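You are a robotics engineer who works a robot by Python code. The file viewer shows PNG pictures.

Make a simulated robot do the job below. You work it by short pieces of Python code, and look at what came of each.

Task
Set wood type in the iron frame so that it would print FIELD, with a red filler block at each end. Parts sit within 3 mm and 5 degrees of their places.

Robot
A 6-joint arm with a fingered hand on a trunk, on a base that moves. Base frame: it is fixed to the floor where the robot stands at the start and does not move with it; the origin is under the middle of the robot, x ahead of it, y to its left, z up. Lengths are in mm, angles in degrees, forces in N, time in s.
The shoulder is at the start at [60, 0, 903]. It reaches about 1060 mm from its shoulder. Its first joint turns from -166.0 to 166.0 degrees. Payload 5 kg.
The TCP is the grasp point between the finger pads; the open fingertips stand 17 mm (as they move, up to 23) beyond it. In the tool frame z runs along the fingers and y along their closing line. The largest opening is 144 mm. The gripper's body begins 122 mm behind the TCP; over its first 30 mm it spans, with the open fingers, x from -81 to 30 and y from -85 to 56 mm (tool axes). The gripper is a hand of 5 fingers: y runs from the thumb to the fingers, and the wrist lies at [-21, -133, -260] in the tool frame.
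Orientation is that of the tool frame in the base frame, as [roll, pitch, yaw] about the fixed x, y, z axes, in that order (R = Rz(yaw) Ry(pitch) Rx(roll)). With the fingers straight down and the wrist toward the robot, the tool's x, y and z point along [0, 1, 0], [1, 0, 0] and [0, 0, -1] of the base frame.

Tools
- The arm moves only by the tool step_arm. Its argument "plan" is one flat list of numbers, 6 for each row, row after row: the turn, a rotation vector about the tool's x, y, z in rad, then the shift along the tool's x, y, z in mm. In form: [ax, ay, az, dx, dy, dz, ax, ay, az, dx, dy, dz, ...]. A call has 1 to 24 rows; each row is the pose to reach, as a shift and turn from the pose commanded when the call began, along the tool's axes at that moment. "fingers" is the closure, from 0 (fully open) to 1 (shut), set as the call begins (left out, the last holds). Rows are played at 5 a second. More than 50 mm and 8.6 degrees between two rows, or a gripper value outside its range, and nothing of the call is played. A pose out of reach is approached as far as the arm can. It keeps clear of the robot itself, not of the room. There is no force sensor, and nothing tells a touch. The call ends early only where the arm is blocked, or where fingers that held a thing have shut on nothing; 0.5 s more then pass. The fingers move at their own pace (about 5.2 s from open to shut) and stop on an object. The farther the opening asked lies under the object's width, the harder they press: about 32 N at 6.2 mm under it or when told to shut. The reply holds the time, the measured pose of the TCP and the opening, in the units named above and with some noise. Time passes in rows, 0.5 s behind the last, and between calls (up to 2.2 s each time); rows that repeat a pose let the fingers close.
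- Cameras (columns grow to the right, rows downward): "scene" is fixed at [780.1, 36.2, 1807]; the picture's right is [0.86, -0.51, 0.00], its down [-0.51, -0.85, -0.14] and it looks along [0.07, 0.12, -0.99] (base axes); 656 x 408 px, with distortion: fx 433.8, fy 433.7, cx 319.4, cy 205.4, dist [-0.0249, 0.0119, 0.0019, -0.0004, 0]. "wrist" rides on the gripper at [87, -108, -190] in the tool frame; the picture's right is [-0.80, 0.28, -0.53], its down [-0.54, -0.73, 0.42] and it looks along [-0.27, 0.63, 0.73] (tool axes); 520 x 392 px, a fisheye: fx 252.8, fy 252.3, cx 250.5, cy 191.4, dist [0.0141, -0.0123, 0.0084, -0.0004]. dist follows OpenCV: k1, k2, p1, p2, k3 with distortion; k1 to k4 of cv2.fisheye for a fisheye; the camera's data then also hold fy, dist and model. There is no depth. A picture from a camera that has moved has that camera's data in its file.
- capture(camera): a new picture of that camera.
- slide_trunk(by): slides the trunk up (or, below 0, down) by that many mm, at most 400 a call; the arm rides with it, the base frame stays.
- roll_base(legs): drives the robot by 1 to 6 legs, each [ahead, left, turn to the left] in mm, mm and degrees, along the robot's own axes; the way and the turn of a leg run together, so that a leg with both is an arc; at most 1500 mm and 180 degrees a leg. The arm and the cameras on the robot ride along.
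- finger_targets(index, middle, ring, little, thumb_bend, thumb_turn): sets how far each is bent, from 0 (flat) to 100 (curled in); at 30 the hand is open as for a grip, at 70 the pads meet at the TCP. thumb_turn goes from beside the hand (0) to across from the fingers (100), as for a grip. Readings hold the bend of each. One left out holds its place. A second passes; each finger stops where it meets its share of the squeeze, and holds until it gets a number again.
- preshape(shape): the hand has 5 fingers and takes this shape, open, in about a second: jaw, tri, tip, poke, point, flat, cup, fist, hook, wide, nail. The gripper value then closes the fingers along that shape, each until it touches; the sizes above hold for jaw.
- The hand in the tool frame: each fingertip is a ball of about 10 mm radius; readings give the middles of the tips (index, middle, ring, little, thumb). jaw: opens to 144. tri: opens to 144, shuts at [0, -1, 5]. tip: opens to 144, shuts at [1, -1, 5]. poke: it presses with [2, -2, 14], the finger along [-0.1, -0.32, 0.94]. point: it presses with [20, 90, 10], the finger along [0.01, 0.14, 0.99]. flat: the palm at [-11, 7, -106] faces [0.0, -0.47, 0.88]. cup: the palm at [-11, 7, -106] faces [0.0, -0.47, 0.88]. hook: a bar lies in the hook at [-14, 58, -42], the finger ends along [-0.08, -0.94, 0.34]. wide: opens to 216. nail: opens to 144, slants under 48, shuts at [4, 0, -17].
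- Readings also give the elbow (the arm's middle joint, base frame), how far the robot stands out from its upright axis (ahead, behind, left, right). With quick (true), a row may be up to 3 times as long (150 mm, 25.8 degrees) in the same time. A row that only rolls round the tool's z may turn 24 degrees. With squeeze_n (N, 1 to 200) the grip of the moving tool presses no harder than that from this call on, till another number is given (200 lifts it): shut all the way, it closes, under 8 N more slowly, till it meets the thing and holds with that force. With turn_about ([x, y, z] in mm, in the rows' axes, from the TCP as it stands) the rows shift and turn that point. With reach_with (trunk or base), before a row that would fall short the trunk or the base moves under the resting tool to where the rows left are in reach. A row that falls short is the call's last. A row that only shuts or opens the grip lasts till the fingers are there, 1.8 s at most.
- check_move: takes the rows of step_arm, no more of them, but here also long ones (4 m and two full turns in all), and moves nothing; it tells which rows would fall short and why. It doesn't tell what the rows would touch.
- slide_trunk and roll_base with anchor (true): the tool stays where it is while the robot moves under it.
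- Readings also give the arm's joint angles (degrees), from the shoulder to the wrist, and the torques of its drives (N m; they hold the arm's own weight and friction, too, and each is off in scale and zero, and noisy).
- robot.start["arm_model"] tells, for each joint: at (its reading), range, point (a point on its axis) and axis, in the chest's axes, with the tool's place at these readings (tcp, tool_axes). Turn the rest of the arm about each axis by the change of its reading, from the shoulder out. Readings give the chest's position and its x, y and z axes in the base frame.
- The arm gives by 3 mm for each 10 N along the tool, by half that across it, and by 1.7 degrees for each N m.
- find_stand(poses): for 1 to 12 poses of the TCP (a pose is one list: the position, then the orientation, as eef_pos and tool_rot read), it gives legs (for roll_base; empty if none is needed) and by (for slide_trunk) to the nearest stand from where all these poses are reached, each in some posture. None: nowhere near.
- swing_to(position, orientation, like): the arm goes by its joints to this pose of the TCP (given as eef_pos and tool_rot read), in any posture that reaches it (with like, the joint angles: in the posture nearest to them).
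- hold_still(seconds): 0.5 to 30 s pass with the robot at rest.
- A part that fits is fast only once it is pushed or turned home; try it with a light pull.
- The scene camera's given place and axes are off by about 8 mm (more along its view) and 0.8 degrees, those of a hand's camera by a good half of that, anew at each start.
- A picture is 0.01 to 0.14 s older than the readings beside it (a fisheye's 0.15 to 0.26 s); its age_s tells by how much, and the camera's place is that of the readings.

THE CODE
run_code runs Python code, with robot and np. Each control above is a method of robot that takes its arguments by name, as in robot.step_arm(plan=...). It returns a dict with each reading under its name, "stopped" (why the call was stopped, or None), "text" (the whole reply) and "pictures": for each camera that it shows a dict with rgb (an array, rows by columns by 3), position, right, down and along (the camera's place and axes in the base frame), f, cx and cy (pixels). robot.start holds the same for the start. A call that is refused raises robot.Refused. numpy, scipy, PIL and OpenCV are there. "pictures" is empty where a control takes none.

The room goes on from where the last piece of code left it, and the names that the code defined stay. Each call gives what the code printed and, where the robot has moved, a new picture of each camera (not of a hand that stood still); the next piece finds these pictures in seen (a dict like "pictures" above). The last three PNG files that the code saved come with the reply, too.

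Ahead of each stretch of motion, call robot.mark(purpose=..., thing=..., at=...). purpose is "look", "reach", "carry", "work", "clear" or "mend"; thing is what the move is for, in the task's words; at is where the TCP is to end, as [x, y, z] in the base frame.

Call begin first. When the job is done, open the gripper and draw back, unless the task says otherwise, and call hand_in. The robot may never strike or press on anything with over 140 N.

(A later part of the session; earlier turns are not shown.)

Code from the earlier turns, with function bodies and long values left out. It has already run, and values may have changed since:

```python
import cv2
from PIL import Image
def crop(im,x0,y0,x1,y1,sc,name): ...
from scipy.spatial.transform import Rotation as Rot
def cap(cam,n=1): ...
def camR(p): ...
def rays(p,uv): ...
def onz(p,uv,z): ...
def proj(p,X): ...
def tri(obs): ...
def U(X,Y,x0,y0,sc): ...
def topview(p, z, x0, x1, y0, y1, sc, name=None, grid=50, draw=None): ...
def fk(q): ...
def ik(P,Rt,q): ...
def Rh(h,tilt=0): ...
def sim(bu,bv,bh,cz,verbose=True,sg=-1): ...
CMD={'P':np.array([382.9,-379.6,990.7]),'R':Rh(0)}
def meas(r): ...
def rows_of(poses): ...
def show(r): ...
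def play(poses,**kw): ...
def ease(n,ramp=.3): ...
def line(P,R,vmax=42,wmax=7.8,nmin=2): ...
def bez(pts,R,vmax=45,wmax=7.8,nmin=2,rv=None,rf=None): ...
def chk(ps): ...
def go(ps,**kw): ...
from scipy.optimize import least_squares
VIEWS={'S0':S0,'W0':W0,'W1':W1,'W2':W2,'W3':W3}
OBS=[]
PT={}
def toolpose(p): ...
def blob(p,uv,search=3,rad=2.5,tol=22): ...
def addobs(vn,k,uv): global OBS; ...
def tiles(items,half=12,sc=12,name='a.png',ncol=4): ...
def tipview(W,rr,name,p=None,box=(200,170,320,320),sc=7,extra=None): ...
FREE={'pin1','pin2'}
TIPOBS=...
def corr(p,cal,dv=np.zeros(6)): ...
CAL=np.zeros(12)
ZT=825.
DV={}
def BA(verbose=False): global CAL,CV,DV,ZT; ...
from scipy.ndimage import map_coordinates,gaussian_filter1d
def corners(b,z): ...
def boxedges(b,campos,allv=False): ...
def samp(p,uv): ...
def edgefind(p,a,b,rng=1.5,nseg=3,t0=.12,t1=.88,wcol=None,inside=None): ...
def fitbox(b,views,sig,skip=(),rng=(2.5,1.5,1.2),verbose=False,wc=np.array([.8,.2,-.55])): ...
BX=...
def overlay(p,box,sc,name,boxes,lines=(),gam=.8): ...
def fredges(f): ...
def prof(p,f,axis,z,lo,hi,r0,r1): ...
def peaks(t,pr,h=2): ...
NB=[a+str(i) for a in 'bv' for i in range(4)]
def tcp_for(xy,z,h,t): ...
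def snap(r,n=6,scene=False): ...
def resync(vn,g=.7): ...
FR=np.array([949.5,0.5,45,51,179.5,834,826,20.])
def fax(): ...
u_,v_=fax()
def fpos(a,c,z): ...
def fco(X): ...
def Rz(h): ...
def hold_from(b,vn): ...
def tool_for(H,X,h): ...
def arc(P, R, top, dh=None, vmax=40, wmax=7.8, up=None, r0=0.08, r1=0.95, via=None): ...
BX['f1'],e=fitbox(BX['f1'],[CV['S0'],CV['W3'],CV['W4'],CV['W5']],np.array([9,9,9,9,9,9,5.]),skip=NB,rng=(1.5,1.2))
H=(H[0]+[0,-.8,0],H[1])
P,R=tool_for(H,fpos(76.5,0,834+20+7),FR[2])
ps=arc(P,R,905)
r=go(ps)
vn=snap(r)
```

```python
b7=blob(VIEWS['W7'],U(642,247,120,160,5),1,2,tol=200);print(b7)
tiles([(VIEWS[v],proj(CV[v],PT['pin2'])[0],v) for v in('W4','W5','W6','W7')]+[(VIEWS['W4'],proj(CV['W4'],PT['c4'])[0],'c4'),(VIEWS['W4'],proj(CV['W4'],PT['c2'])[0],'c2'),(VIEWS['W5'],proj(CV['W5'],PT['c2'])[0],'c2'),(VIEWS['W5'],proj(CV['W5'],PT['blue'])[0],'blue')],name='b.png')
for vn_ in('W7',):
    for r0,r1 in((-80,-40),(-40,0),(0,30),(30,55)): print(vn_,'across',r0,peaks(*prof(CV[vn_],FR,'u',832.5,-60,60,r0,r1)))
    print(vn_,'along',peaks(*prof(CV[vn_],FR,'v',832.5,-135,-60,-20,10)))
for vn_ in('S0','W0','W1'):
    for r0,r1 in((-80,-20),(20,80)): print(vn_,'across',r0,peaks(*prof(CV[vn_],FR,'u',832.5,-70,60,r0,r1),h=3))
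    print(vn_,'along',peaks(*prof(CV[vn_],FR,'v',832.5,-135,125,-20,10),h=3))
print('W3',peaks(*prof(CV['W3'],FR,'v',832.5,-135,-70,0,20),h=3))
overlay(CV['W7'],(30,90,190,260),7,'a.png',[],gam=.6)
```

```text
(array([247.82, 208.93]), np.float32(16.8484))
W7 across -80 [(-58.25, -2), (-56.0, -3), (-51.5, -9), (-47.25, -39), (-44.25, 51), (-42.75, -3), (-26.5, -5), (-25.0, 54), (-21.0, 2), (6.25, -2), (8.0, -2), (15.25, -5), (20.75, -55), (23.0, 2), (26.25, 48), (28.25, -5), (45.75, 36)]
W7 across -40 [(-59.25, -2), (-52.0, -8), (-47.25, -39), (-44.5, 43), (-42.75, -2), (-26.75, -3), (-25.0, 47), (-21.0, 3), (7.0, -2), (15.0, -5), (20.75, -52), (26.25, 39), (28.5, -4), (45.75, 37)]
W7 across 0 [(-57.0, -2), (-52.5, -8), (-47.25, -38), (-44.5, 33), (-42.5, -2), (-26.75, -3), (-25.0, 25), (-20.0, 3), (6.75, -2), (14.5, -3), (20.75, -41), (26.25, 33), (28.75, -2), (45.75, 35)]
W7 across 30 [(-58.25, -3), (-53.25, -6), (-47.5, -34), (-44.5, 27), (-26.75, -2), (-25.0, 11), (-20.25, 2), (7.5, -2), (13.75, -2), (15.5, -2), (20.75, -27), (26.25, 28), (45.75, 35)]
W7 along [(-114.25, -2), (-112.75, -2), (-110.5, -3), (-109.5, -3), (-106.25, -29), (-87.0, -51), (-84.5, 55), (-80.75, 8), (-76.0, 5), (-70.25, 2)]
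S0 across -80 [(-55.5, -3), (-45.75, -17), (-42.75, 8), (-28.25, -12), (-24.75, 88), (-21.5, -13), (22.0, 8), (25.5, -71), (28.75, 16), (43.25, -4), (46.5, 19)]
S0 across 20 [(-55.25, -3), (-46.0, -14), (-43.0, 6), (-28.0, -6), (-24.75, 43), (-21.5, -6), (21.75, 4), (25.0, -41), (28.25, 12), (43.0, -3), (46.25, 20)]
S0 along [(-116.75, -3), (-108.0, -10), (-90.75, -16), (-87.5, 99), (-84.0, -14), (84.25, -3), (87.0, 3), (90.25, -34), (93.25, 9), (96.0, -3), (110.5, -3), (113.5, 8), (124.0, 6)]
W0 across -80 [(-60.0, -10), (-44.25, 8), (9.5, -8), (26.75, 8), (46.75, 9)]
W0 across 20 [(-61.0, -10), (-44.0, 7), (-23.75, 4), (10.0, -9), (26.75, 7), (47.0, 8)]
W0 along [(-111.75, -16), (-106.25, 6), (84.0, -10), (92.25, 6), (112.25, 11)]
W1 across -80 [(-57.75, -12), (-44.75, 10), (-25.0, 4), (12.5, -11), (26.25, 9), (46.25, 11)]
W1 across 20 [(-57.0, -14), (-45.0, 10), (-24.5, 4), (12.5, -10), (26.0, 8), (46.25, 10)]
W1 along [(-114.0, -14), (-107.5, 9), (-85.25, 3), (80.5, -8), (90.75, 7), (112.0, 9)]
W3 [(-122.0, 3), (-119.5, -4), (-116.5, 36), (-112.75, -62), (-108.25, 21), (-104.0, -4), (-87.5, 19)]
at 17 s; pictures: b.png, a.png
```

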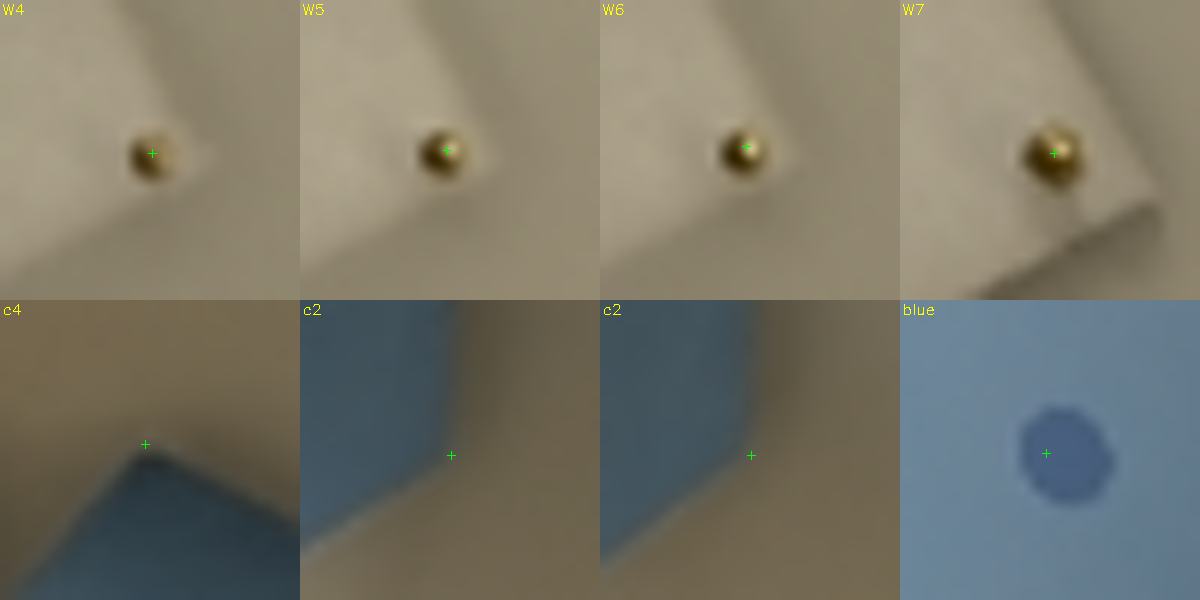

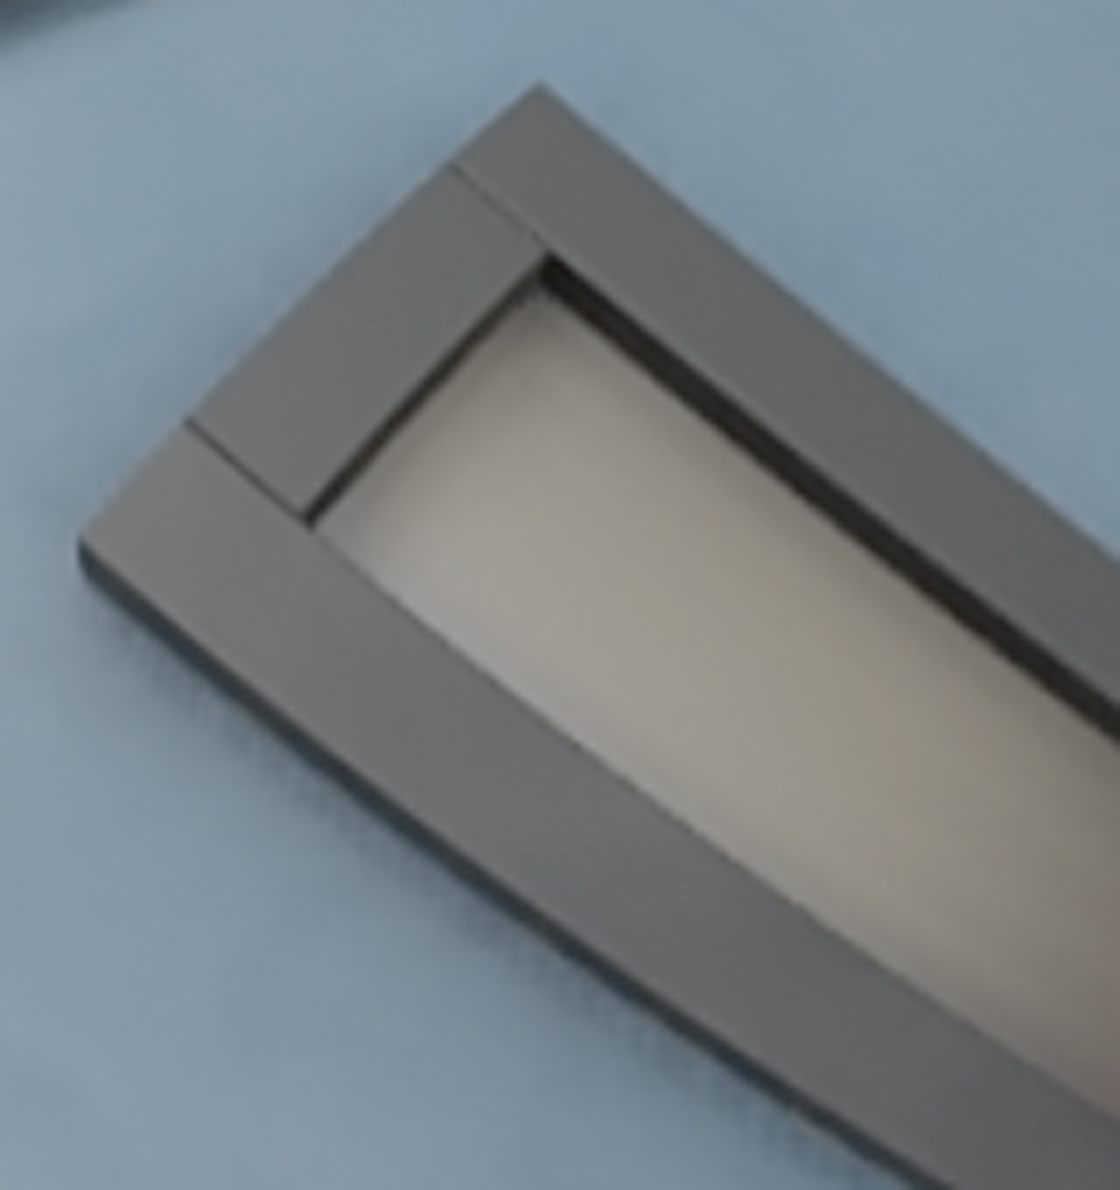

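```python
def bigblob(p,uv,rad=6):
    u,v=np.round(uv).astype(int);m=rad+3;w=p['f32'][v-m:v+m+1,u-m:u+m+1];Y,X=np.mgrid[-m:m+1,-m:m+1]
    bg=np.median(w[np.hypot(X,Y)>rad+1],0);d=np.linalg.norm(w-bg,axis=2)*(np.hypot(X,Y)<=rad+1);ww=np.clip(d-.2*d.max(),0,.6*d.max())
    return np.array([(ww*X).sum(),(ww*Y).sum()])/ww.sum()+[u,v]
for v in('W3','W4','W5','W6'): addobs(v,'blue',bigblob(VIEWS[v],proj(CV[v],PT['blue'])[0]+[1,0]))
for v,o in zip(('W4','W5','W6','W7'),((0,.3),(-.4,.4),(-.2,.5),(0,.3))): addobs(v,'pin2',proj(CV[v],PT['pin2'])[0]+o)
PT['red3']=onz(CV['W7'],[b7[0]],ZT)[0];addobs('W7','red3',b7[0])
for v,uv in(('W3',U(599,801,0,0,2.5)),('W4',U(778,852,130,170,5))):
    b=blob(VIEWS[v],uv,2,3);print(b)
    if b: addobs(v,'grn3',b[0]);PT['grn3']=onz(CV[v],[b[0]],ZT)[0]
FR=np.r_[fpos(2.1,.6,0)[:2],45,51.2,179,832.5,824.5,19.5]
for k in BX: BX[k][5]=843.5;BX[k][6]=823.5
FSPEC={'S0':{'it0':(.2,.8,2),'it1':(.05,.95,6),'ib2':(.2,.8,2),'ib3':(.05,.95,6),'ot3':(.05,.95,4),'ot2':(.3,.7,1)},
'W0':{'it3':(.1,.9,3),'ib3':(.1,.9,3),'ot3':(.1,.9,3),'ot1':(.1,.9,3),'ot2':(.2,.8,1)},'W1':{'it3':(.1,.9,3),'ib3':(.1,.9,3),'ot3':(.1,.9,3),'ot1':(.1,.9,3),'ot2':(.2,.8,1)},
'W3':{'it0':(.1,.4,1),'ot3':(.8,.97,1)},
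'W7':{'it0':(.2,.8,2),'ot0':(.3,.7,2),'it1':(.05,.75,5),'ot1':(.05,.8,5),'it3':(.15,.95,6),'ib3':(.15,.95,6),'ot3':(.2,.95,6)}}
BSPEC={k:['S0','W3','W4','W5'] for k in('f1','f2','F','I','L','D','P','T')};BSPEC['E']=['S0','W3']
for k in('f2','F','I','P','T'):BSPEC[k].append('W6')
for k in('L','T'):BSPEC[k].append('W7')
WC=np.array([.8,.2,-.55])
def objedges(name,x): return fredges(x) if name=='FR' else boxedges(x,np.zeros(3),True)
def gather(rg):
    EO=[]
    E=fredges(FR)
    for v,sp in FSPEC.items():
        for k,(t0,t1,n) in sp.items():
            for m in edgefind(CV[v],*E[k],min(rg,1.2),n,t0,t1): EO.append((v,'FR',k)+m)
    for name,vs in BSPEC.items():
        b=BX[name];E=objedges(name,b)
        for v in vs:
            for i in range(4):
                A,B=E['t%d'%i];m_=(A+B)/2;n=m_-[b[0],b[1],b[5]];n/=np.linalg.norm(n);d=CV[v]['position']-m_
                if name[0]!='f' and n@d/d[2]<-.35: continue   # hidden behind the raised face
                for m in edgefind(CV[v],A,B,rg,3 if i%2==0 else 1,.18,.82,WC,np.array([b[0],b[1],b[5]])): EO.append((v,name,'t%d'%i)+m)
    return EO
def BA2(rg=1.5):
    global CAL,ZT,DV,CV,FR
    EO=gather(rg)
    ks=list(PT);ws=[v for v in VIEWS if v[0]=='W'];bs=list(BSPEC)
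    x0=np.r_[CAL,ZT,np.concatenate([PT[k] for k in ks]),np.concatenate([DV.get(w,np.zeros(6)) for w in ws]),FR,np.concatenate([BX[k][:6] for k in bs])]
    def un(x):
        pt={k:x[13+3*i:16+3*i] for i,k in enumerate(ks)};o=13+3*len(ks);dv={w:x[o+6*i:o+6*i+6] for i,w in enumerate(ws)};o+=6*len(ws)
        ob={'FR':x[o:o+8]};o+=8
        for i,k in enumerate(bs): ob[k]=np.r_[x[o+6*i:o+6*i+6],x[o+6*i+5]-20]
        return x[:12],x[12],pt,dv,ob
    byv={v:[o for o in OBS if o[0]==v] for v in VIEWS};eby={v:[o for o in EO if o[0]==v] for v in VIEWS}
    cache={}
    def ed(k,x):
        key=(k,x.tobytes())
        if key not in cache: cache[key]=objedges(k,x)
        return cache[key]
    def cam(v,cal,d):
        key=(v,cal.tobytes(),d.tobytes())
        if key not in cache: cache[key]=corr(VIEWS[v],cal,d)
        return cache[key]
    def res(x):
        cal,zt,pt,dv,ob=un(x);out=[cal/np.array([.4]*3+[3]*3+[.7]*3+[7,7,10])];E={k:ed(k,b) for k,b in ob.items()}
        for v in VIEWS:
            c=cam(v,cal,dv.get(v,np.zeros(6)))
            if byv[v]: out.append(((proj(c,[pt[o[1]] for o in byv[v]])-np.array([o[2] for o in byv[v]]))/np.array([[.6 if o[1][0]=='c' else .3 if o[1][0]=='p' else .15] for o in byv[v]])).ravel())
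            if eby[v]:
                AB=np.array([E[o[1]][o[2]] for o in eby[v]]);t=np.array([[o[3]] for o in eby[v]]);X=AB[:,0]*(1-t)+AB[:,1]*t
                out.append(((proj(c,X)-np.array([o[4] for o in eby[v]]))*np.array([o[5] for o in eby[v]])).sum(1)/np.array([.2 if o[1] in('FR','f1','f2') else .45 for o in eby[v]]))
            if v=='W3':
                P,R=c['tool']
                for X,uv,sg in TIPOBS: out.append((proj(c,P+R@X)[0]-uv)/sg)
        out.append(np.array([(pt[k][2]-zt)/.1 for k in ks if k not in FREE]))
        for w in ws: out.append(dv[w]/np.array([.1]*3+([.5]*3 if int(w[1:])>=3 else [1.2,1.2,.5])))
        return np.concatenate(out)
    R_=least_squares(res,x0,loss='soft_l1',f_scale=1.5,max_nfev=12)
    CAL,ZT,pt,DV,ob=un(R_.x);PT.update(pt);FR=ob.pop('FR').copy();BX.update(ob)
    CV={v:corr(VIEWS[v],CAL,DV.get(v,np.zeros(6))) for v in VIEWS}
    print('cal',CAL,'zt',round(ZT,2),'cost',round(R_.cost,1),len(R_.fun)-len(x0));print('FR',FR)
import time;t=time.time();BA();BA2(2.2);BA2(1.2);print(time.time()-t)
for k in BX:print(k,BX[k])
for k in DV:print(k,DV[k])
```

```text
(array([239.16, 320.37]), np.float32(23.463608))
(array([285.15, 340.15]), np.float32(26.724512))
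cal [ -0.28  -0.47   0.14  -1.08   0.8   -1.23  -0.     0.21  -0.1   -0.75   6.96 -15.46] zt 819.51 
sd [0.08 0.07 0.07 0.68 0.81 1.05 0.2  0.19 0.1  3.89 2.73 1.88 0.91] cost 20.5 111
W6 [0.1 0.1 0.  0.1] [ 0.   -0.02 -0.04 -0.26  0.22  0.11]
W7 [0.1 0.1 0.2 0.  0.1 0.  0.  0. ] [ 0.    0.01 -0.   -0.26  0.16 -0.06]
cal [ -0.27  -0.47   0.11  -0.91   0.32  -1.38  -0.02   0.19  -0.15  -0.93   7.06 -15.24] zt 819.43 cost 86.9 365
FR [950.67  -0.02  44.93  51.25 179.52 832.73 823.98  19.59]
cal [ -0.31  -0.52   0.15  -1.18   0.95  -1.48  -0.06   0.15  -0.1    0.59   7.21 -15.79] zt 819.36 cost 58.5 363
FR [951.07  -0.12  44.87  51.26 179.82 832.6  823.83  19.58]
4.573472023010254
f1 [845.73 201.24   5.12  49.64  21.85 842.68 822.68]
f2 [932.47 326.56 107.83  49.57  21.97 843.1  823.1 ]
F [747.56 235.19  56.48  49.73  28.37 844.53 824.53]
I [819.99 282.78 107.81  52.4   16.01 843.51 823.51]
E [ 791.66  161.23 -118.66   50.26   30.47  843.42  823.42]
L [1016.29  267.43  -80.66   50.15   26.79  843.62  823.62]
D [1013.39  363.41   27.25  120.39   35.41  844.75  824.75]
P [863.96 284.67 -62.56  50.16  32.81 844.93 824.93]
T [963.87 250.46 -61.72  50.23  36.05 843.74 823.74]
W0 [ 0.03  0.04 -0.04 -0.58 -0.28 -0.07]
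W1 [-0.21 -0.04 -0.02 -0.32 -2.76  0.17]
W2 [ 0.03  0.03  0.03  0.84  0.17 -0.05]
W3 [ 0.05  0.   -0.02  0.96 -0.5  -0.21]
W4 [ 0.03  0.02  0.11  0.15 -0.1  -0.17]
W5 [ 0.01 -0.03 -0.   -0.1   0.35  0.5 ]
W6 [-0.03 -0.04 -0.04 -0.35  0.28 -0.13]
W7 [-0.01  0.07 -0.01 -0.34  0.19  0.07]
at 17 s; pictures: none, as the robot has not moved
```

```python
import inspect
BX['D']=np.array([983.3,347.7,27.2,49.7,34.5,843.5,823.5]);BSPEC['D']=['S0']
def hedges(Xc,Rb,L,W,hh):
    b=[0,0,0,L,W,0,-hh];E=boxedges(b,np.zeros(3),True);return {k:(Xc+Rb@a,Xc+Rb@c) for k,(a,c) in E.items()}
def toolcam(vn):
    c=dict(CV[vn]);P,R=c['tool'];c['position']=R.T@(c['position']-P)
    for k in('right','down','along'):c[k]=R.T@c[k]
    return c
def hmeasure(vn,H,L,W,hh,spec,rng=2.):
    c=toolcam(vn);E=hedges(*H,L,W,hh);out={}
    for k,(t0,t1,n,wc) in spec.items():
        ins=H[0]+H[1]@[0,0,0 if k[0]=='t' else -hh/2]
        if k[0]=='v': ins=H[0]+H[1]@[0,W/2,-hh/2]
        for t,uv,nn,g in edgefind(c,*E[k],rng,n,t0,t1,wc,ins): out[(k,round(t,3))]=(uv,nn,g,(uv-proj(c,E[k][0]*(1-t)+E[k][1]*t)[0])@nn)
    return out
def hfit(vn,H,L,W,hh,spec,ref=None,sig=np.array([1.5,1,.35,3,.7,1.5]),rng=2.):
    c=toolcam(vn);M=hmeasure(vn,H,L,W,hh,spec,rng)
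    ks=[k for k in M if ref is None or k in ref]
    def mk(x): return H[0]+H[1]@x[:3]+H[1]@(np.array([0,0,-5.])-Rot.from_rotvec(np.radians(x[3:])).apply([0,0,-5.])),H[1]@Rot.from_rotvec(np.radians(x[3:])).as_matrix()
    def res(x):
        E=hedges(*mk(x),L,W,hh)
        return np.r_[[((M[k][0]-proj(c,E[k[0]][0]*(1-k[1])+E[k[0]][1]*k[1])[0])@M[k][1]-(ref[k][3] if ref else 0))/.2 for k in ks],x/sig]
    R_=least_squares(res,np.zeros(6),loss='soft_l1');print(vn,'shift(len,left,up)/rot',R_.x,'res',np.round(R_.fun[:-6],1))
    return mk(R_.x)
RED=np.array([.6,-.8,0]);LUM=np.array([.6,.6,.5])
SPF={'t0':(.1,.9,4,LUM),'t2':(.25,.9,3,RED),'t3':(.2,.8,2,RED),'b0':(.1,.9,4,RED),'v0':(.2,.8,1,RED),'v1':(.3,.8,1,np.array([1.,0,0]))}
H5=hold_from(BX['f1'],'W5');ref=hmeasure('W5',H5,49.6,21.85,16.5,SPF)
print({k:(round(v[2]),round(v[3],2)) for k,v in ref.items()})
H6=hfit('W6',H5,49.6,21.85,16.5,SPF,ref);H=hfit('W7',H5,49.6,21.85,16.5,SPF,ref)
def where(vn,H):
    P,R=CV[vn]['tool'];X=P+R@H[0];e=Rot.from_matrix(Rz(-FR[2])@R@H[1]).as_euler('xyz',degrees=True)
    print('piece along/across',fco(X),'top z',round(X[2],2),'foot over rail',round(X[2]-20-FR[5],2),'roll,pitch,yaw',e);return X
where('W7',H)
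def hview(vn,H,L,W,name,boxes=(),hh=16.5,box=(190,180,310,320),sc=7):
    P,R=CV[vn]['tool'];E=hedges(P+R@H[0],R@H[1],L,W,hh)
    overlay(CV[vn],box,sc,name,boxes,[E[k] for k in('t0','t1','t2','t3','b0','b1','v0','v1')]+[e for k,e in fredges(FR).items() if k[:2]=='it'],gam=.7)
hview('W7',H,49.6,21.85,'a.png')
```

```text
{('t0', np.float64(0.2)): (17, np.float64(0.0)), ('t0', np.float64(0.4)): (20, np.float64(0.1)), ('t0', np.float64(0.6)): (21, np.float64(-0.1)), ('t0', np.float64(0.8)): (21, np.float64(0.0)), ('t2', np.float64(0.358)): (7, np.float64(-0.2)), ('t2', np.float64(0.575)): (8, np.float64(-0.3)), ('t2', np.float64(0.792)): (8, np.float64(-0.2)), ('t3', np.float64(0.35)): (7, np.float64(-0.3)), ('t3', np.float64(0.65)): (9, np.float64(-0.8)), ('b0', np.float64(0.2)): (7, np.float64(-0.2)), ('b0', np.float64(0.4)): (7, np.float64(-0.2)), ('b0', np.float64(0.6)): (7, np.float64(-0.4)), ('b0', np.float64(0.8)): (7, np.float64(-0.5)), ('v0', np.float64(0.5)): (8, np.float64(0.6)), ('v1', np.float64(0.55)): (18, np.float64(-0.6))}
W6 shift(len,left,up)/rot [-0.32 -0.14  0.1  -0.2   0.11 -0.09] res [ 0.2 -0.3  0.2 -0.3 -0.5 -0.6 -1.1 -0.1  1.4 -0.5 -0.5  0.   0.  -0.7  0.2]
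W7 shift(len,left,up)/rot [-0.47  0.02  0.13 -0.23  0.35 -0.09] res [ 0.1  0.  -0.1 -0.2 -1.5 -1.7 -1.8  0.2  1.1 -1.7 -0.3 -1.4  0.5 -0.6  0.5]
piece along/across [77.87  0.79] top z 859.82 foot over rail 7.21 roll,pitch,yaw [-0.47  0.41 -0.7 ]
at 17 s; pictures: a.png
```

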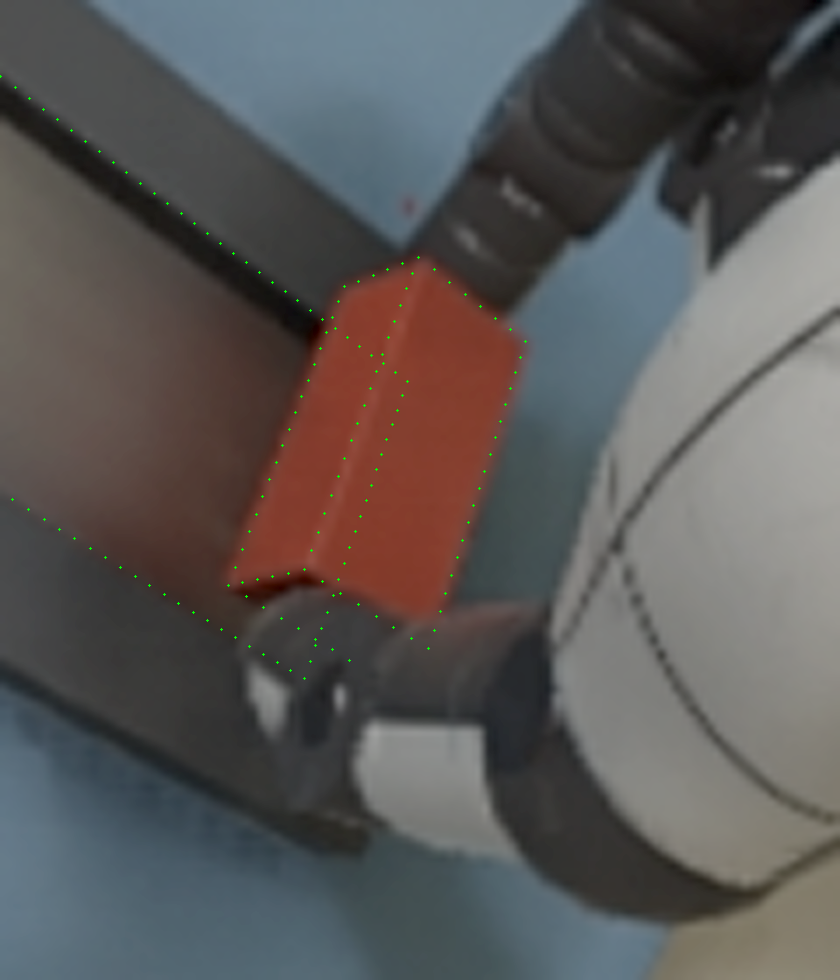

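```python
def loc(vn,spec,rg=(2.2,1.2)):
    # refine one view's pose on specks and frame edges
    W=VIEWS[vn];d=np.zeros(6);E=fredges(FR);ob=[o for o in OBS if o[0]==vn]
    for g in (None,)+tuple(rg):
        c=corr(W,CAL,d);ms=[]
        if g:
            for k,(t0,t1,n) in spec.items():
                for t,uv,nn,gg in edgefind(c,*E[k],g,n,t0,t1): ms.append((E[k][0]*(1-t)+E[k][1]*t,uv,nn))
        def res(x):
            c=corr(W,CAL,x);o=[x/np.array([.1]*3+[.5]*3)]
            if ob:o.append(((proj(c,[PT[q[1]] for q in ob])-[q[2] for q in ob])/.2).ravel())
            if ms:o.append(((proj(c,[m[0] for m in ms])-[m[1] for m in ms])*[m[2] for m in ms]).sum(1)/.2)
            return np.concatenate(o)
        R_=least_squares(res,d,loss='soft_l1');d=R_.x
    DV[vn]=d;CV[vn]=corr(W,CAL,d);print(vn,'dv',d,'n',len(ms),'rms',np.sqrt(np.mean(R_.fun[6:]**2)).round(2),'tool',CV[vn]['tool'][0])
resync('W7',1)
P,R=tool_for(H,fpos(78.3,0,FR[5]+20.5),FR[2])
robot.mark(purpose='carry',thing='red filler block',at=list(P-[0,0,7]))
r=go(line(P,R,vmax=4));vn=snap(r);loc(vn,FSPEC['W7']);H=hfit(vn,H5,49.6,21.85,16.5,SPF,ref);where(vn,H)
hview(vn,H,49.6,21.85,'a.png')
```

```text
stopped None
time 18.9
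eef_pos [1003.5, -52.9, 856.0]
tool_rot [180.0, 9.5, 134.9]
opening 45.2
bend [57.0, 100.0, 100.0, 100.0, 57.0, 100.0]
fingertips [[0.1, 31.7, 6.0], [-12.5, -2.6, -82.9], [-36.3, -5.6, -93.2], [-52.2, -8.3, -99.9], [-1.3, -34.1, 4.7]]
joint angles [3.9, 9.7, 0.0, 103.9, 23.4, 46.3, -86.8]
joint torques [-1.59, -27.13, -1.43, -17.1, 1.47, -0.93, -0.03]
chest position [346.0, -95.7, 901.8]
robot x, y, heading [346.3, -95.0, -0.3]
cmd [1005.1   -55.47  855.63] err [-1.6   2.57  0.37] [-0.19  0.31  0.24]
W8 [('bl', [0.1, -0.6]), ('red2', [-0.2, -0.2]), ('yel2', [-0.0, -0.4]), ('wh3', [-0.1, -0.1]), ('bl2', [0.0, -0.4]), ('grn2', [-0.2, -0.6])]
W8 dv [ 0.05 -0.09  0.01 -0.13 -0.63 -0.3 ] n 32 rms 0.51 tool [1004.06  -54.05  856.33]
W8 shift(len,left,up)/rot [-0.09 -0.91  0.14 -0.04  0.49  1.47] res [ 0.1 -0.9  0.1  0.5 -3.3 -3.8 -0.1  1.7 -1.9 -1.3  2.7 -0.3 -0.4  0.5]
piece along/across [77.51  0.67] top z 853.81 foot over rail 1.21 roll,pitch,yaw [0.25 0.28 1.88]
at 19 s; pictures: scene, wrist, a.png
```

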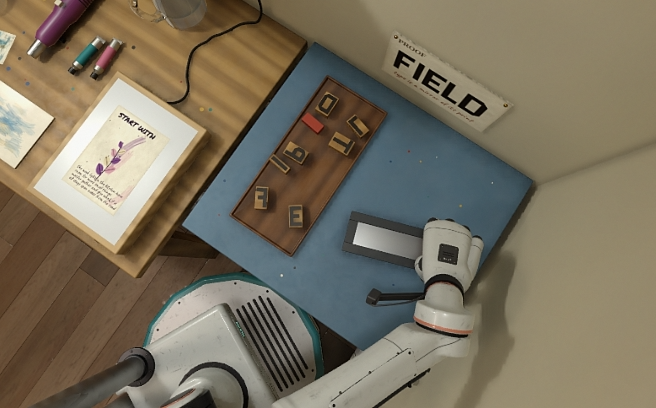

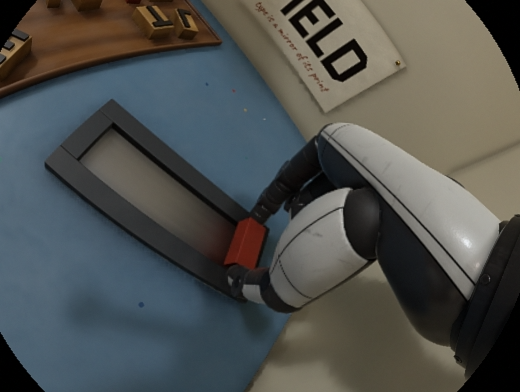

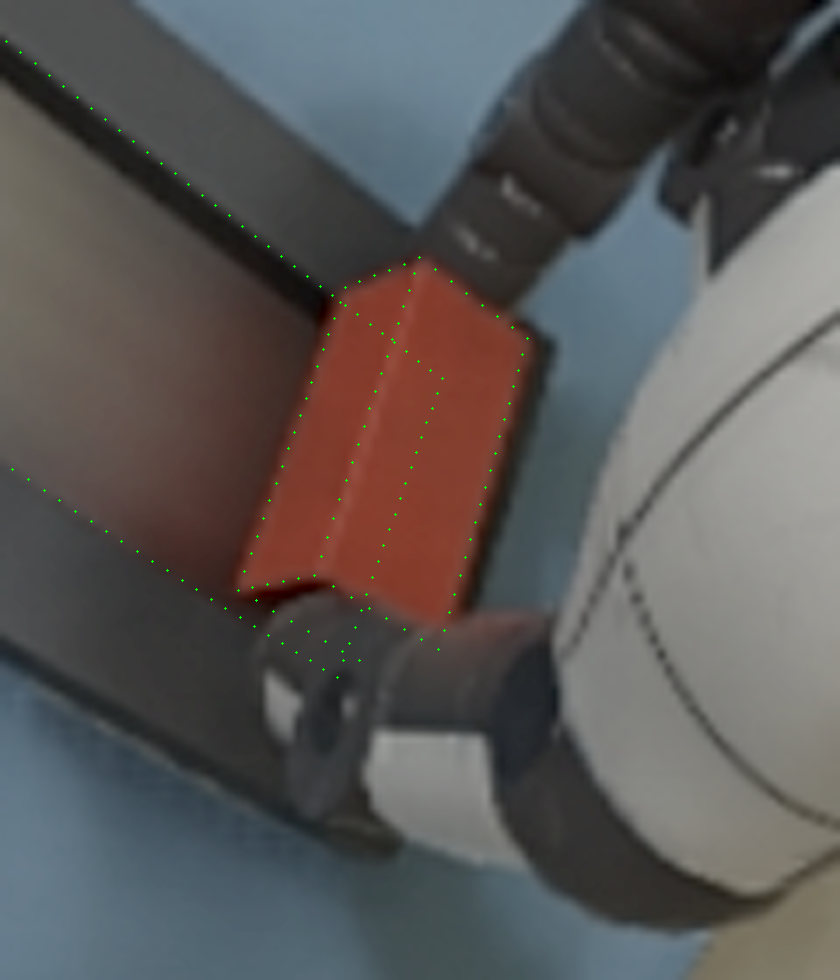

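```python
print(r['text'])
def snap2(n=6):
    vn='W%d'%(1+max(int(v[1:]) for v in VIEWS if v[0]=='W'));W=cap('wrist',n);W['tp']=toolpose(W);VIEWS[vn]=W
    c=corr(W,CAL);CV[vn]=c
    for k,X in PT.items():
        if k in FREE or k[0]=='c':continue
        uv=proj(c,X)[0];b=blob(W,uv,3,3)
        if b is not None and np.linalg.norm(b[0]-uv)<3.2: addobs(vn,k,b[0])
    print(vn,'reading',W['tp'][0],W['reply']['taken']);return vn
vn=snap2();loc(vn,FSPEC['W7'])
H=hfit(vn,H,49.6,21.85,16.5,SPF,ref,sig=np.array([1.5,1,.35,3,.7,1.5]));where(vn,H)
print(np.abs(VIEWS[vn]['f32']-VIEWS['W8']['f32']).max(),toolpose(VIEWS['W8'])[0],toolpose(VIEWS['W7'])[0])
hview(vn,H,49.6,21.85,'a.png',box=(205,200,285,300),sc=10)
```

```text
time: 18.9
eef_pos: [1003.5, -52.9, 856.0]
tool_rot: [180.0, 9.5, 134.9]
opening: 45.2
shape: tip
bend: [57.0, 100.0, 100.0, 100.0, 57.0, 100.0]
fingertips: [[0.1, 31.7, 6.0], [-12.5, -2.6, -82.9], [-36.3, -5.6, -93.2], [-52.2, -8.3, -99.9], [-1.3, -34.1, 4.7]]
joint angles: [3.9, 9.7, 0.0, 103.9, 23.4, 46.3, -86.8]
joint torques: [-1.59, -27.13, -1.43, -17.1, 1.47, -0.93, -0.03]
elbow: [501.9, -102.5, 1245.1]
joints allow a turn about the tool's z of: [20.0, -80.0]
trunk travel left (down, up): [-312.0, 278.0]
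robot x, y, heading: [346.3, -95.0, -0.3]
stands out: [730.0, 319.0, 319.0, 319.0]
chest position: [346.0, -95.7, 901.8]
chest axes: [[1.0, -0.005, -0.001], [0.005, 1.0, -0.0004], [0.001, 0.0004, 1.0]]
W9 reading [1004.88  -53.93  857.25] 
W9 dv [ 0.02 -0.02 -0.06 -0.74 -0.13 -1.04] n 32 rms 0.51 tool [1004.14  -54.06  856.21]
W9 shift(len,left,up)/rot [-0.05 -0.03  0.15 -0.5   0.48 -0.22] res [ 0.5 -1.1 -0.1  0.3 -4.2 -1.8 -3.4  0.3  1.8 -1.1 -2.2  2.2 -0.8 -1.2  0.6]
piece along/across [77.56  0.71] top z 853.85 foot over rail 1.25 roll,pitch,yaw [-0.22  0.73  1.68]
8.5 [1004.88  -53.93  857.25] [1005.78  -55.12  862.54]
at 19 s; pictures: a.png
```

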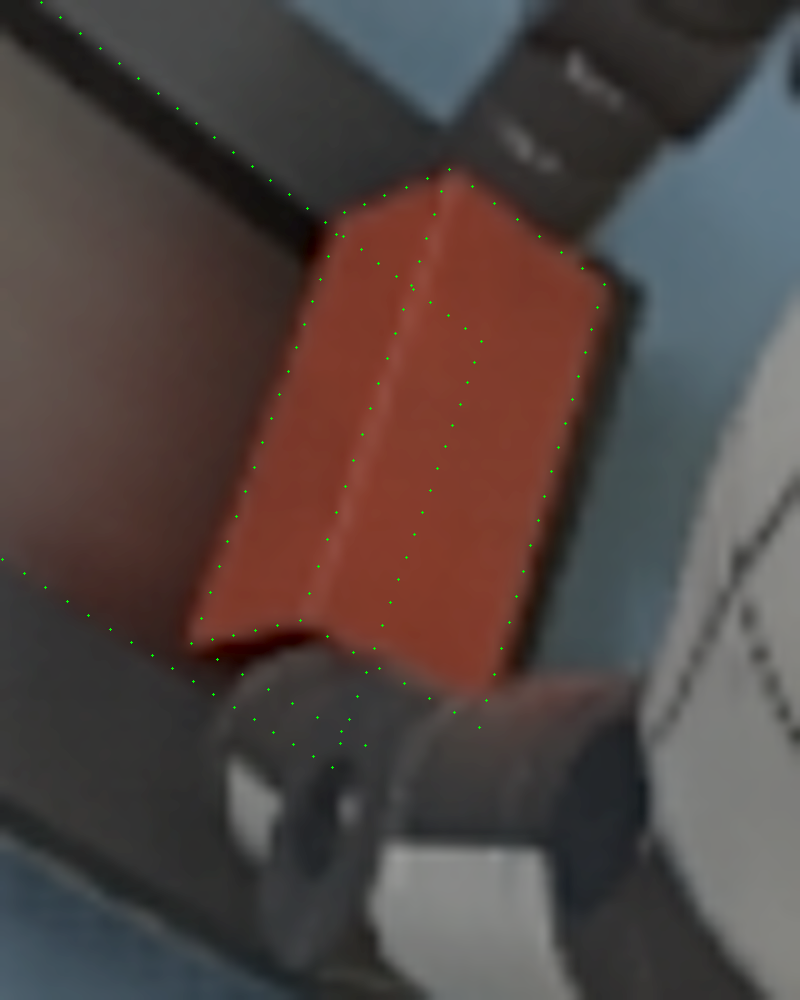

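```python
ims=[]
for v in('W5','W6','W7','W9'):
    t=cv2.resize(VIEWS[v]['rgb'][208:285,215:275],None,fx=8,fy=8,interpolation=cv2.INTER_CUBIC);ims.append((255*np.clip(t/170.,0,1)**.7).astype(np.uint8))
Image.fromarray(np.vstack([np.hstack(ims[:2]),np.hstack(ims[2:])])).save('a.png')
for v in('W5','W6','W7','W9'):
    c=toolcam(v)
    for l0,l1 in((-15,-5),(10,20)):
        t=np.arange(-20,28,.25);w=np.arange(l0,l1,1.)
        X=H5[0]+t[:,None,None]*H5[1][:,1]+w[None,:,None]*H5[1][:,0]
        pr=samp(c,proj(c,X.reshape(-1,3)).reshape(len(t),len(w),2)).mean(1)
        print(v,l0,peaks(t,pr@np.array([[.3],[.59],[.11]]),h=1.5))
```

```text
W5 -15 [(-13.75, -2), (-11.0, 9), (9.0, 2), (11.0, -11), (20.5, 3)]
W5 10 [(8.75, 1), (11.0, -8), (20.0, 2), (25.25, 1)]
W6 -15 [(-14.25, -3), (-11.5, 8), (10.75, -9), (20.5, 3)]
W6 10 [(-12.0, -2), (8.5, 2), (10.75, -7), (19.75, 2), (23.5, 1)]
W7 -15 [(-19.25, -1), (-11.5, 8), (9.25, 6), (11.0, -7), (20.5, -12)]
W7 10 [(-11.25, -2), (9.0, 6), (11.0, -4), (15.25, -3), (19.75, -5)]
W9 -15 [(-16.75, -13), (-13.25, 17), (7.75, 5), (9.5, -8), (19.75, -12), (22.0, 1)]
W9 10 [(-17.25, -11), (-12.25, 14), (8.25, 5), (10.25, -5), (15.75, -4), (19.75, -5)]
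at 19 s; pictures: a.png
```

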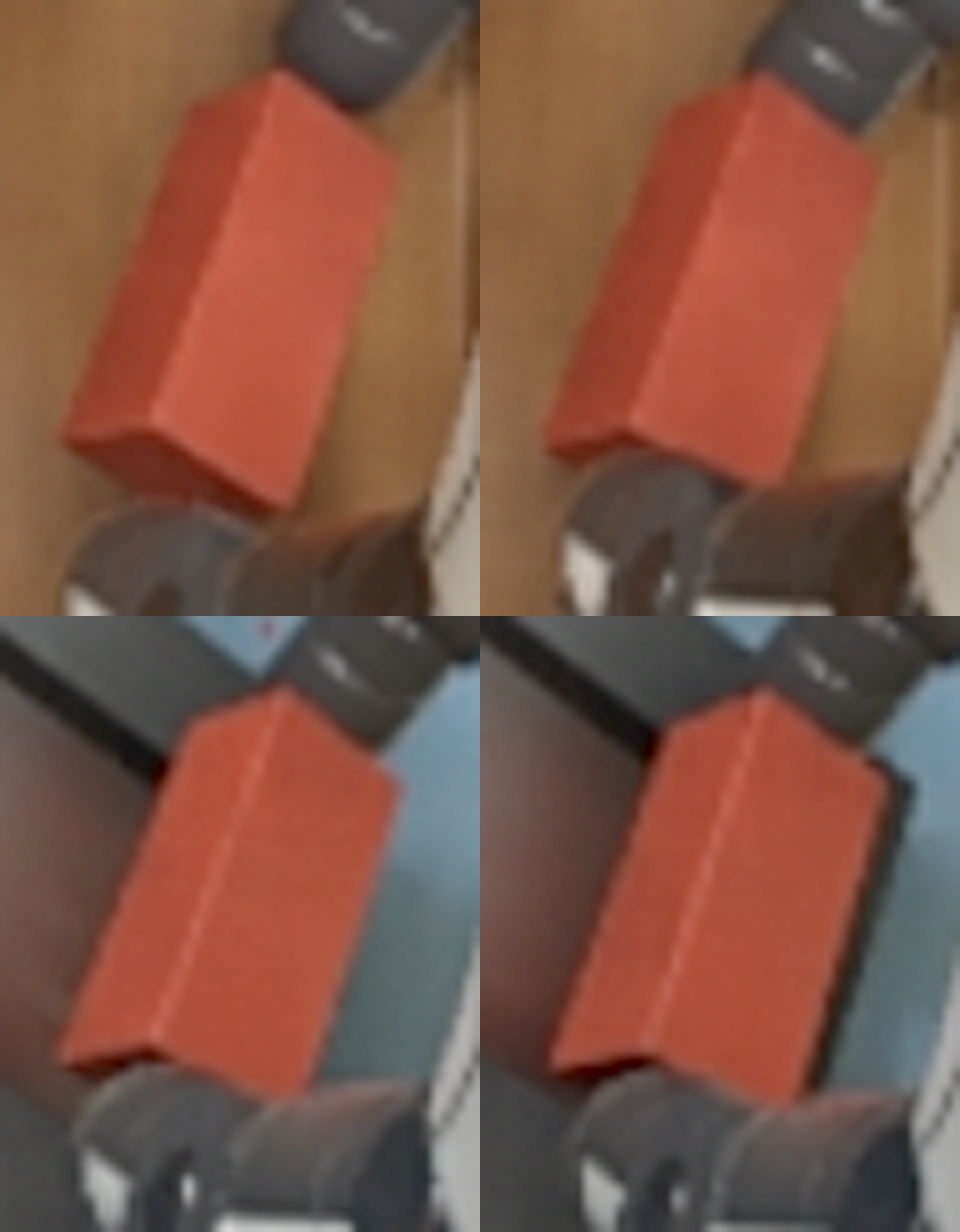

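```python
YW=np.array([.3,.59,.11])
def edgefind(p,a,b,rng=1.5,nseg=3,t0=.12,t1=.88,wcol=None,inside=None):
    out=[];ts=np.linspace(t0,t1,nseg+1);o=np.arange(-rng-1,rng+1.01,.05)
    for k in range(nseg):
        t=np.linspace(ts[k],ts[k+1],13);uv=proj(p,a+np.outer(t,b-a));d=uv[-1]-uv[0];d/=np.linalg.norm(d);n=np.array([-d[1],d[0]])
        if uv.min()<3 or uv[:,0].max()>p['rgb'].shape[1]-4 or uv[:,1].max()>p['rgb'].shape[0]-4: continue
        if inside is not None and n@(proj(p,inside)[0]-uv[6])<0:n=-n
        pr=samp(p,uv[:,None]+o[None,:,None]*n).mean(0);g=gaussian_filter1d(pr,6,axis=0,order=1)*20
        g=np.abs(g@YW)*1.7 if wcol is None else g@wcol
        mk=np.abs(o)<=rng;i=np.argmax(np.where(mk,g,-1e9))
        if abs(o[i])<rng-.05 and g[i]>3: out.append((t[6],uv[6]+o[i]*n,n,g[i]))
    return out
SPF={'t0':(.1,.9,4,YW*1.7),'t2':(.25,.9,3,None),'t3':(.15,.85,2,None),'b0':(.1,.9,4,None),'v0':(.2,.8,1,None),'v1':(.2,.8,2,YW*1.7)}
for v in('W5','W6','W7','W9'):
    Hh=hfit(v,H5,49.6,21.85,16.5,SPF,None,sig=np.array([1.5,1.5,.3,4,.7,2]));
    if v in('W7','W9'):where(v,Hh)
```

```text
W5 shift(len,left,up)/rot [-0.35  0.34  0.09  1.25 -1.27  1.  ] res [ 0.1  0.4 -0.2 -0.4 -1.9  2.6 -0.2 -1.   0.1  0.6 -0.3 -1.7 -0.2 -0.8]
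W6 shift(len,left,up)/rot [-0.66  0.21  0.22  1.35 -1.61  1.04] res [ 0.3  0.3 -0.2 -0.5 -2.6 -4.3  0.1 -0.2 -0.7 -0.  -0.1 -1.4 -0.9 -0.3 -0.4]
W7 shift(len,left,up)/rot [-0.84  0.22  0.4  -0.03 -1.12  0.5 ] res [-0.3  0.1 -0.5  0.2 -2.4 -2.4 -1.1 -0.9 -1.  -1.7 -0.8 -1.5 -2.1  2.7 -0.2 -0.5]
piece along/across [77.69  0.3 ] top z 860.08 foot over rail 7.48 roll,pitch,yaw [-0.27 -1.07 -0.1 ]
W9 shift(len,left,up)/rot [-0.53 -0.71  0.51 -0.08 -0.39  1.61] res [-0.2 -0.6 -0.3  0.7 -3.4 -2.8 -2.2 -0.5 -1.2 -2.3 -1.  -1.7 -1.1  2.5 -0.6]
piece along/across [77.37  0.2 ] top z 854.06 foot over rail 1.46 roll,pitch,yaw [ 0.23 -0.63  2.04]
at 19 s; pictures: none, as the robot has not moved
```

```python
H=((H[0]+Hh[0])/2,Rot.from_matrix([H[1],Hh[1]]).mean().as_matrix());where('W9',H)
resync('W9',1)
P1,R=tool_for(H,fpos(78.3,0,FR[5]+20),FR[2]);P2=P1.copy();P2[2]=848.6
robot.mark(purpose='carry',thing='red filler block',at=list(P2))
r=go([(P1,R),(P1*.6+P2*.4,R),(P1*.25+P2*.75,R),(P2,R)]);vn=snap(r);loc(vn,FSPEC['W7'])
Hh=hfit(vn,H,49.6,21.85,16.5,SPF,None,sig=np.array([1.5,1.5,.3,4,.7,2]));where(vn,Hh)
hview(vn,Hh,49.6,21.85,'a.png')
```

```text
piece along/across [77.46  0.46] top z 853.96 foot over rail 1.35 roll,pitch,yaw [0.01 0.05 1.86]
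stopped None
time 20.0
eef_pos [1002.6, -54.0, 851.0]
tool_rot [179.5, 9.7, 132.8]
opening 45.0
bend [57.0, 100.0, 100.0, 100.0, 57.0, 100.0]
fingertips [[0.1, 31.7, 6.0], [-12.5, -2.6, -82.9], [-36.3, -5.6, -93.2], [-52.2, -8.3, -99.9], [-1.3, -34.1, 4.7]]
joint angles [3.5, 9.3, 0.0, 105.2, 23.9, 43.8, -84.4]
joint torques [-2.19, -22.44, -1.4, -13.57, 0.87, -0.56, 0.02]
chest position [345.6, -95.7, 901.9]
robot x, y, heading [346.3, -95.0, -0.3]
cmd [1004.43  -54.91  848.6 ] err [-1.83  0.91  2.4 ] [-0.   -0.29 -0.26]
W10 [('bl', [-1.0, -0.8]), ('red2', [0.9, 1.1]), ('yel2', [0.6, 0.7]), ('bl2', [0.9, 0.8]), ('grn2', [0.3, 0.9])]
W10 dv [-0.02  0.06  0.5   0.14  0.2   0.85] n 32 rms 0.51 tool [1003.77  -53.73  852.58]
W10 shift(len,left,up)/rot [-0.69  0.6   0.39  0.38 -0.92 -0.82] res [ 0.4 -0.5 -0.6  0.3 -3.  -2.5 -1.6 -0.6 -1.2 -2.2 -1.2 -1.6 -1.7  1.7  0.1 -1.1]
piece along/across [76.43 -0.38] top z 850.72 foot over rail -1.89 roll,pitch,yaw [ 0.24 -1.09 -0.51]
at 20 s; pictures: scene, wrist, a.png
```

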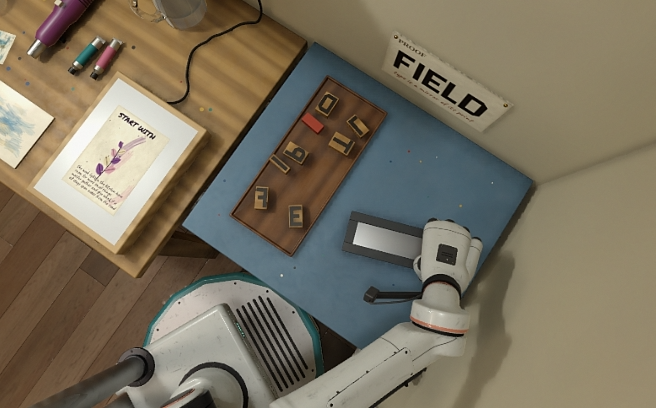

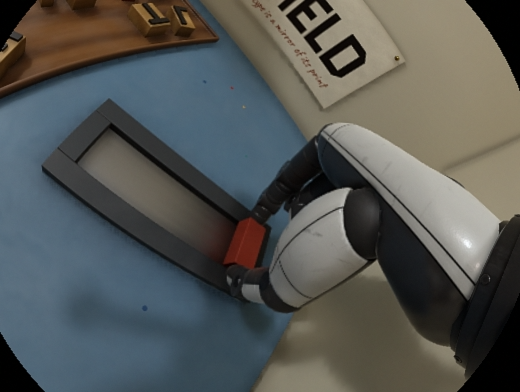

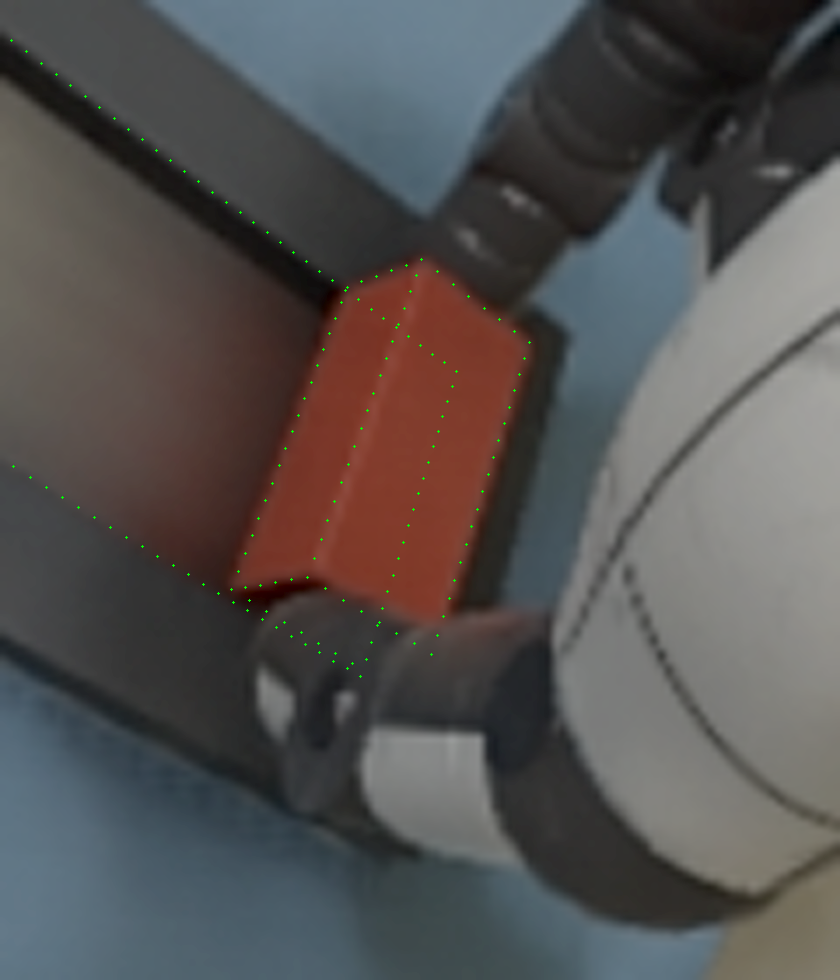

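```python
def sideprof(v,b,i,t0=.2,t1=.8):
    c=CV[v];A,B=boxedges(b,np.zeros(3),True)['t%d'%i];m=(A+B)/2;n=m-[b[0],b[1],b[5]];n/=np.linalg.norm(n);d=c['position']-m
    t=np.arange(-5,32,.25);w=np.linspace(t0,t1,25)
    X=A+w[None,:,None]*(B-A)+t[:,None,None]*np.array([0,0,-1.])
    pr=samp(c,proj(c,X.reshape(-1,3)).reshape(len(t),len(w),2)).mean(1)
    print(v,'slope',round(n@d/(d[2]+18),2),'Y',peaks(t,pr@YW[:,None],.5),'RG',peaks(t,pr@RED[:,None],1.))
for v in('W2','W3','W4','W5'): sideprof(v,BX['f2'],0)
for v in('W3','W4','W5'): sideprof(v,BX['f1'],0)
for v in('W3','W4','W5'): sideprof(v,BX['f1'],1,.15,.5)
for v in('W4','W5'): sideprof(v,BX['P'],1)
for v in('W4','W5','W7'): sideprof(v,BX['T'],2)
overlay(CV['W5'],(160,45,230,135),12,'a.png',[],gam=.6)
overlay(CV['W7'],(115,0,225,60),10,'b.png',[],gam=.6)
overlay(CV['W10'],(205,200,285,305),11,'c.png',[],gam=.45)
```

```text
W2 slope 1.56 Y [(0.5, -9), (18.5, 3)] RG [(-3.0, -1), (4.0, -1), (18.0, -2)]
W3 slope 0.64 Y [(-4.25, 1), (0.0, -11), (17.5, 3)] RG [(-3.5, -1), (3.75, -1), (17.25, -3)]
W4 slope 0.85 Y [(-3.0, 2), (0.0, -17), (3.5, 0), (8.75, 0), (11.25, 0), (13.75, 0), (17.75, 6), (28.0, 0)] RG [(-2.25, -2), (2.25, -1), (17.75, -4)]
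W5 slope 0.98 Y [(-2.5, 3), (0.0, -21), (3.25, 0), (7.25, 0), (10.25, 0), (14.5, 0), (18.0, 5), (23.0, 0), (27.0, 0)] RG [(-1.75, -3), (2.0, -1), (17.75, -4)]
W3 slope 0.31 Y [(-0.5, -4), (17.0, 1)] RG [(16.5, -1)]
W4 slope 0.48 Y [(-4.25, 0), (0.0, -6), (17.25, 2)] RG [(17.25, -3)]
W5 slope 0.56 Y [(-3.5, 1), (0.0, -6), (9.5, 0), (17.25, 2)] RG [(2.5, -1), (17.0, -3)]
W3 slope 0.31 Y [(0.25, -6), (18.25, 2), (27.5, 0)] RG [(6.5, -1), (17.0, -1)]
W4 slope 0.38 Y [(-4.5, 0), (0.0, -6), (5.0, 0), (18.5, 2), (24.25, 1), (28.75, 0)] RG [(-3.0, -1), (3.5, -1), (17.5, -2)]
W5 slope 0.43 Y [(-4.0, 1), (-0.25, -11), (18.25, 3), (23.25, 1), (26.5, 1), (30.75, 1)] RG [(-2.5, -2), (2.0, -2), (17.75, -2)]
W4 slope 0.27 Y [(-0.25, -11), (7.25, 0), (18.25, -6), (25.25, 1)] RG [(-0.25, 1), (18.5, 1)]
W5 slope 0.32 Y [(-4.25, 1), (0.0, -12), (11.25, -1), (18.5, -6), (24.25, 1), (30.5, 0)] RG [(0.0, 1), (18.75, 1)]
W4 slope 0.73 Y [(-4.0, 7), (-0.25, -17), (4.25, 0), (18.75, 1), (23.5, 0), (25.75, 0), (31.0, 1)] RG [(-0.25, 2)]
W5 slope 0.84 Y [(-3.75, 8), (-0.25, -20), (3.5, 0), (19.25, 2), (23.5, 0), (30.75, 1)] RG [(-3.5, -1), (-0.25, 3)]
W7 slope 1.08 Y [(-2.75, 6), (0.0, -28), (3.25, 1), (5.75, 0), (7.25, 0), (11.75, 0), (16.0, -1), (19.0, 3), (23.5, 0), (26.25, 1)] RG [(-2.5, -1), (0.0, 5)]
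at 20 s; pictures: a.png, b.png, c.png
```

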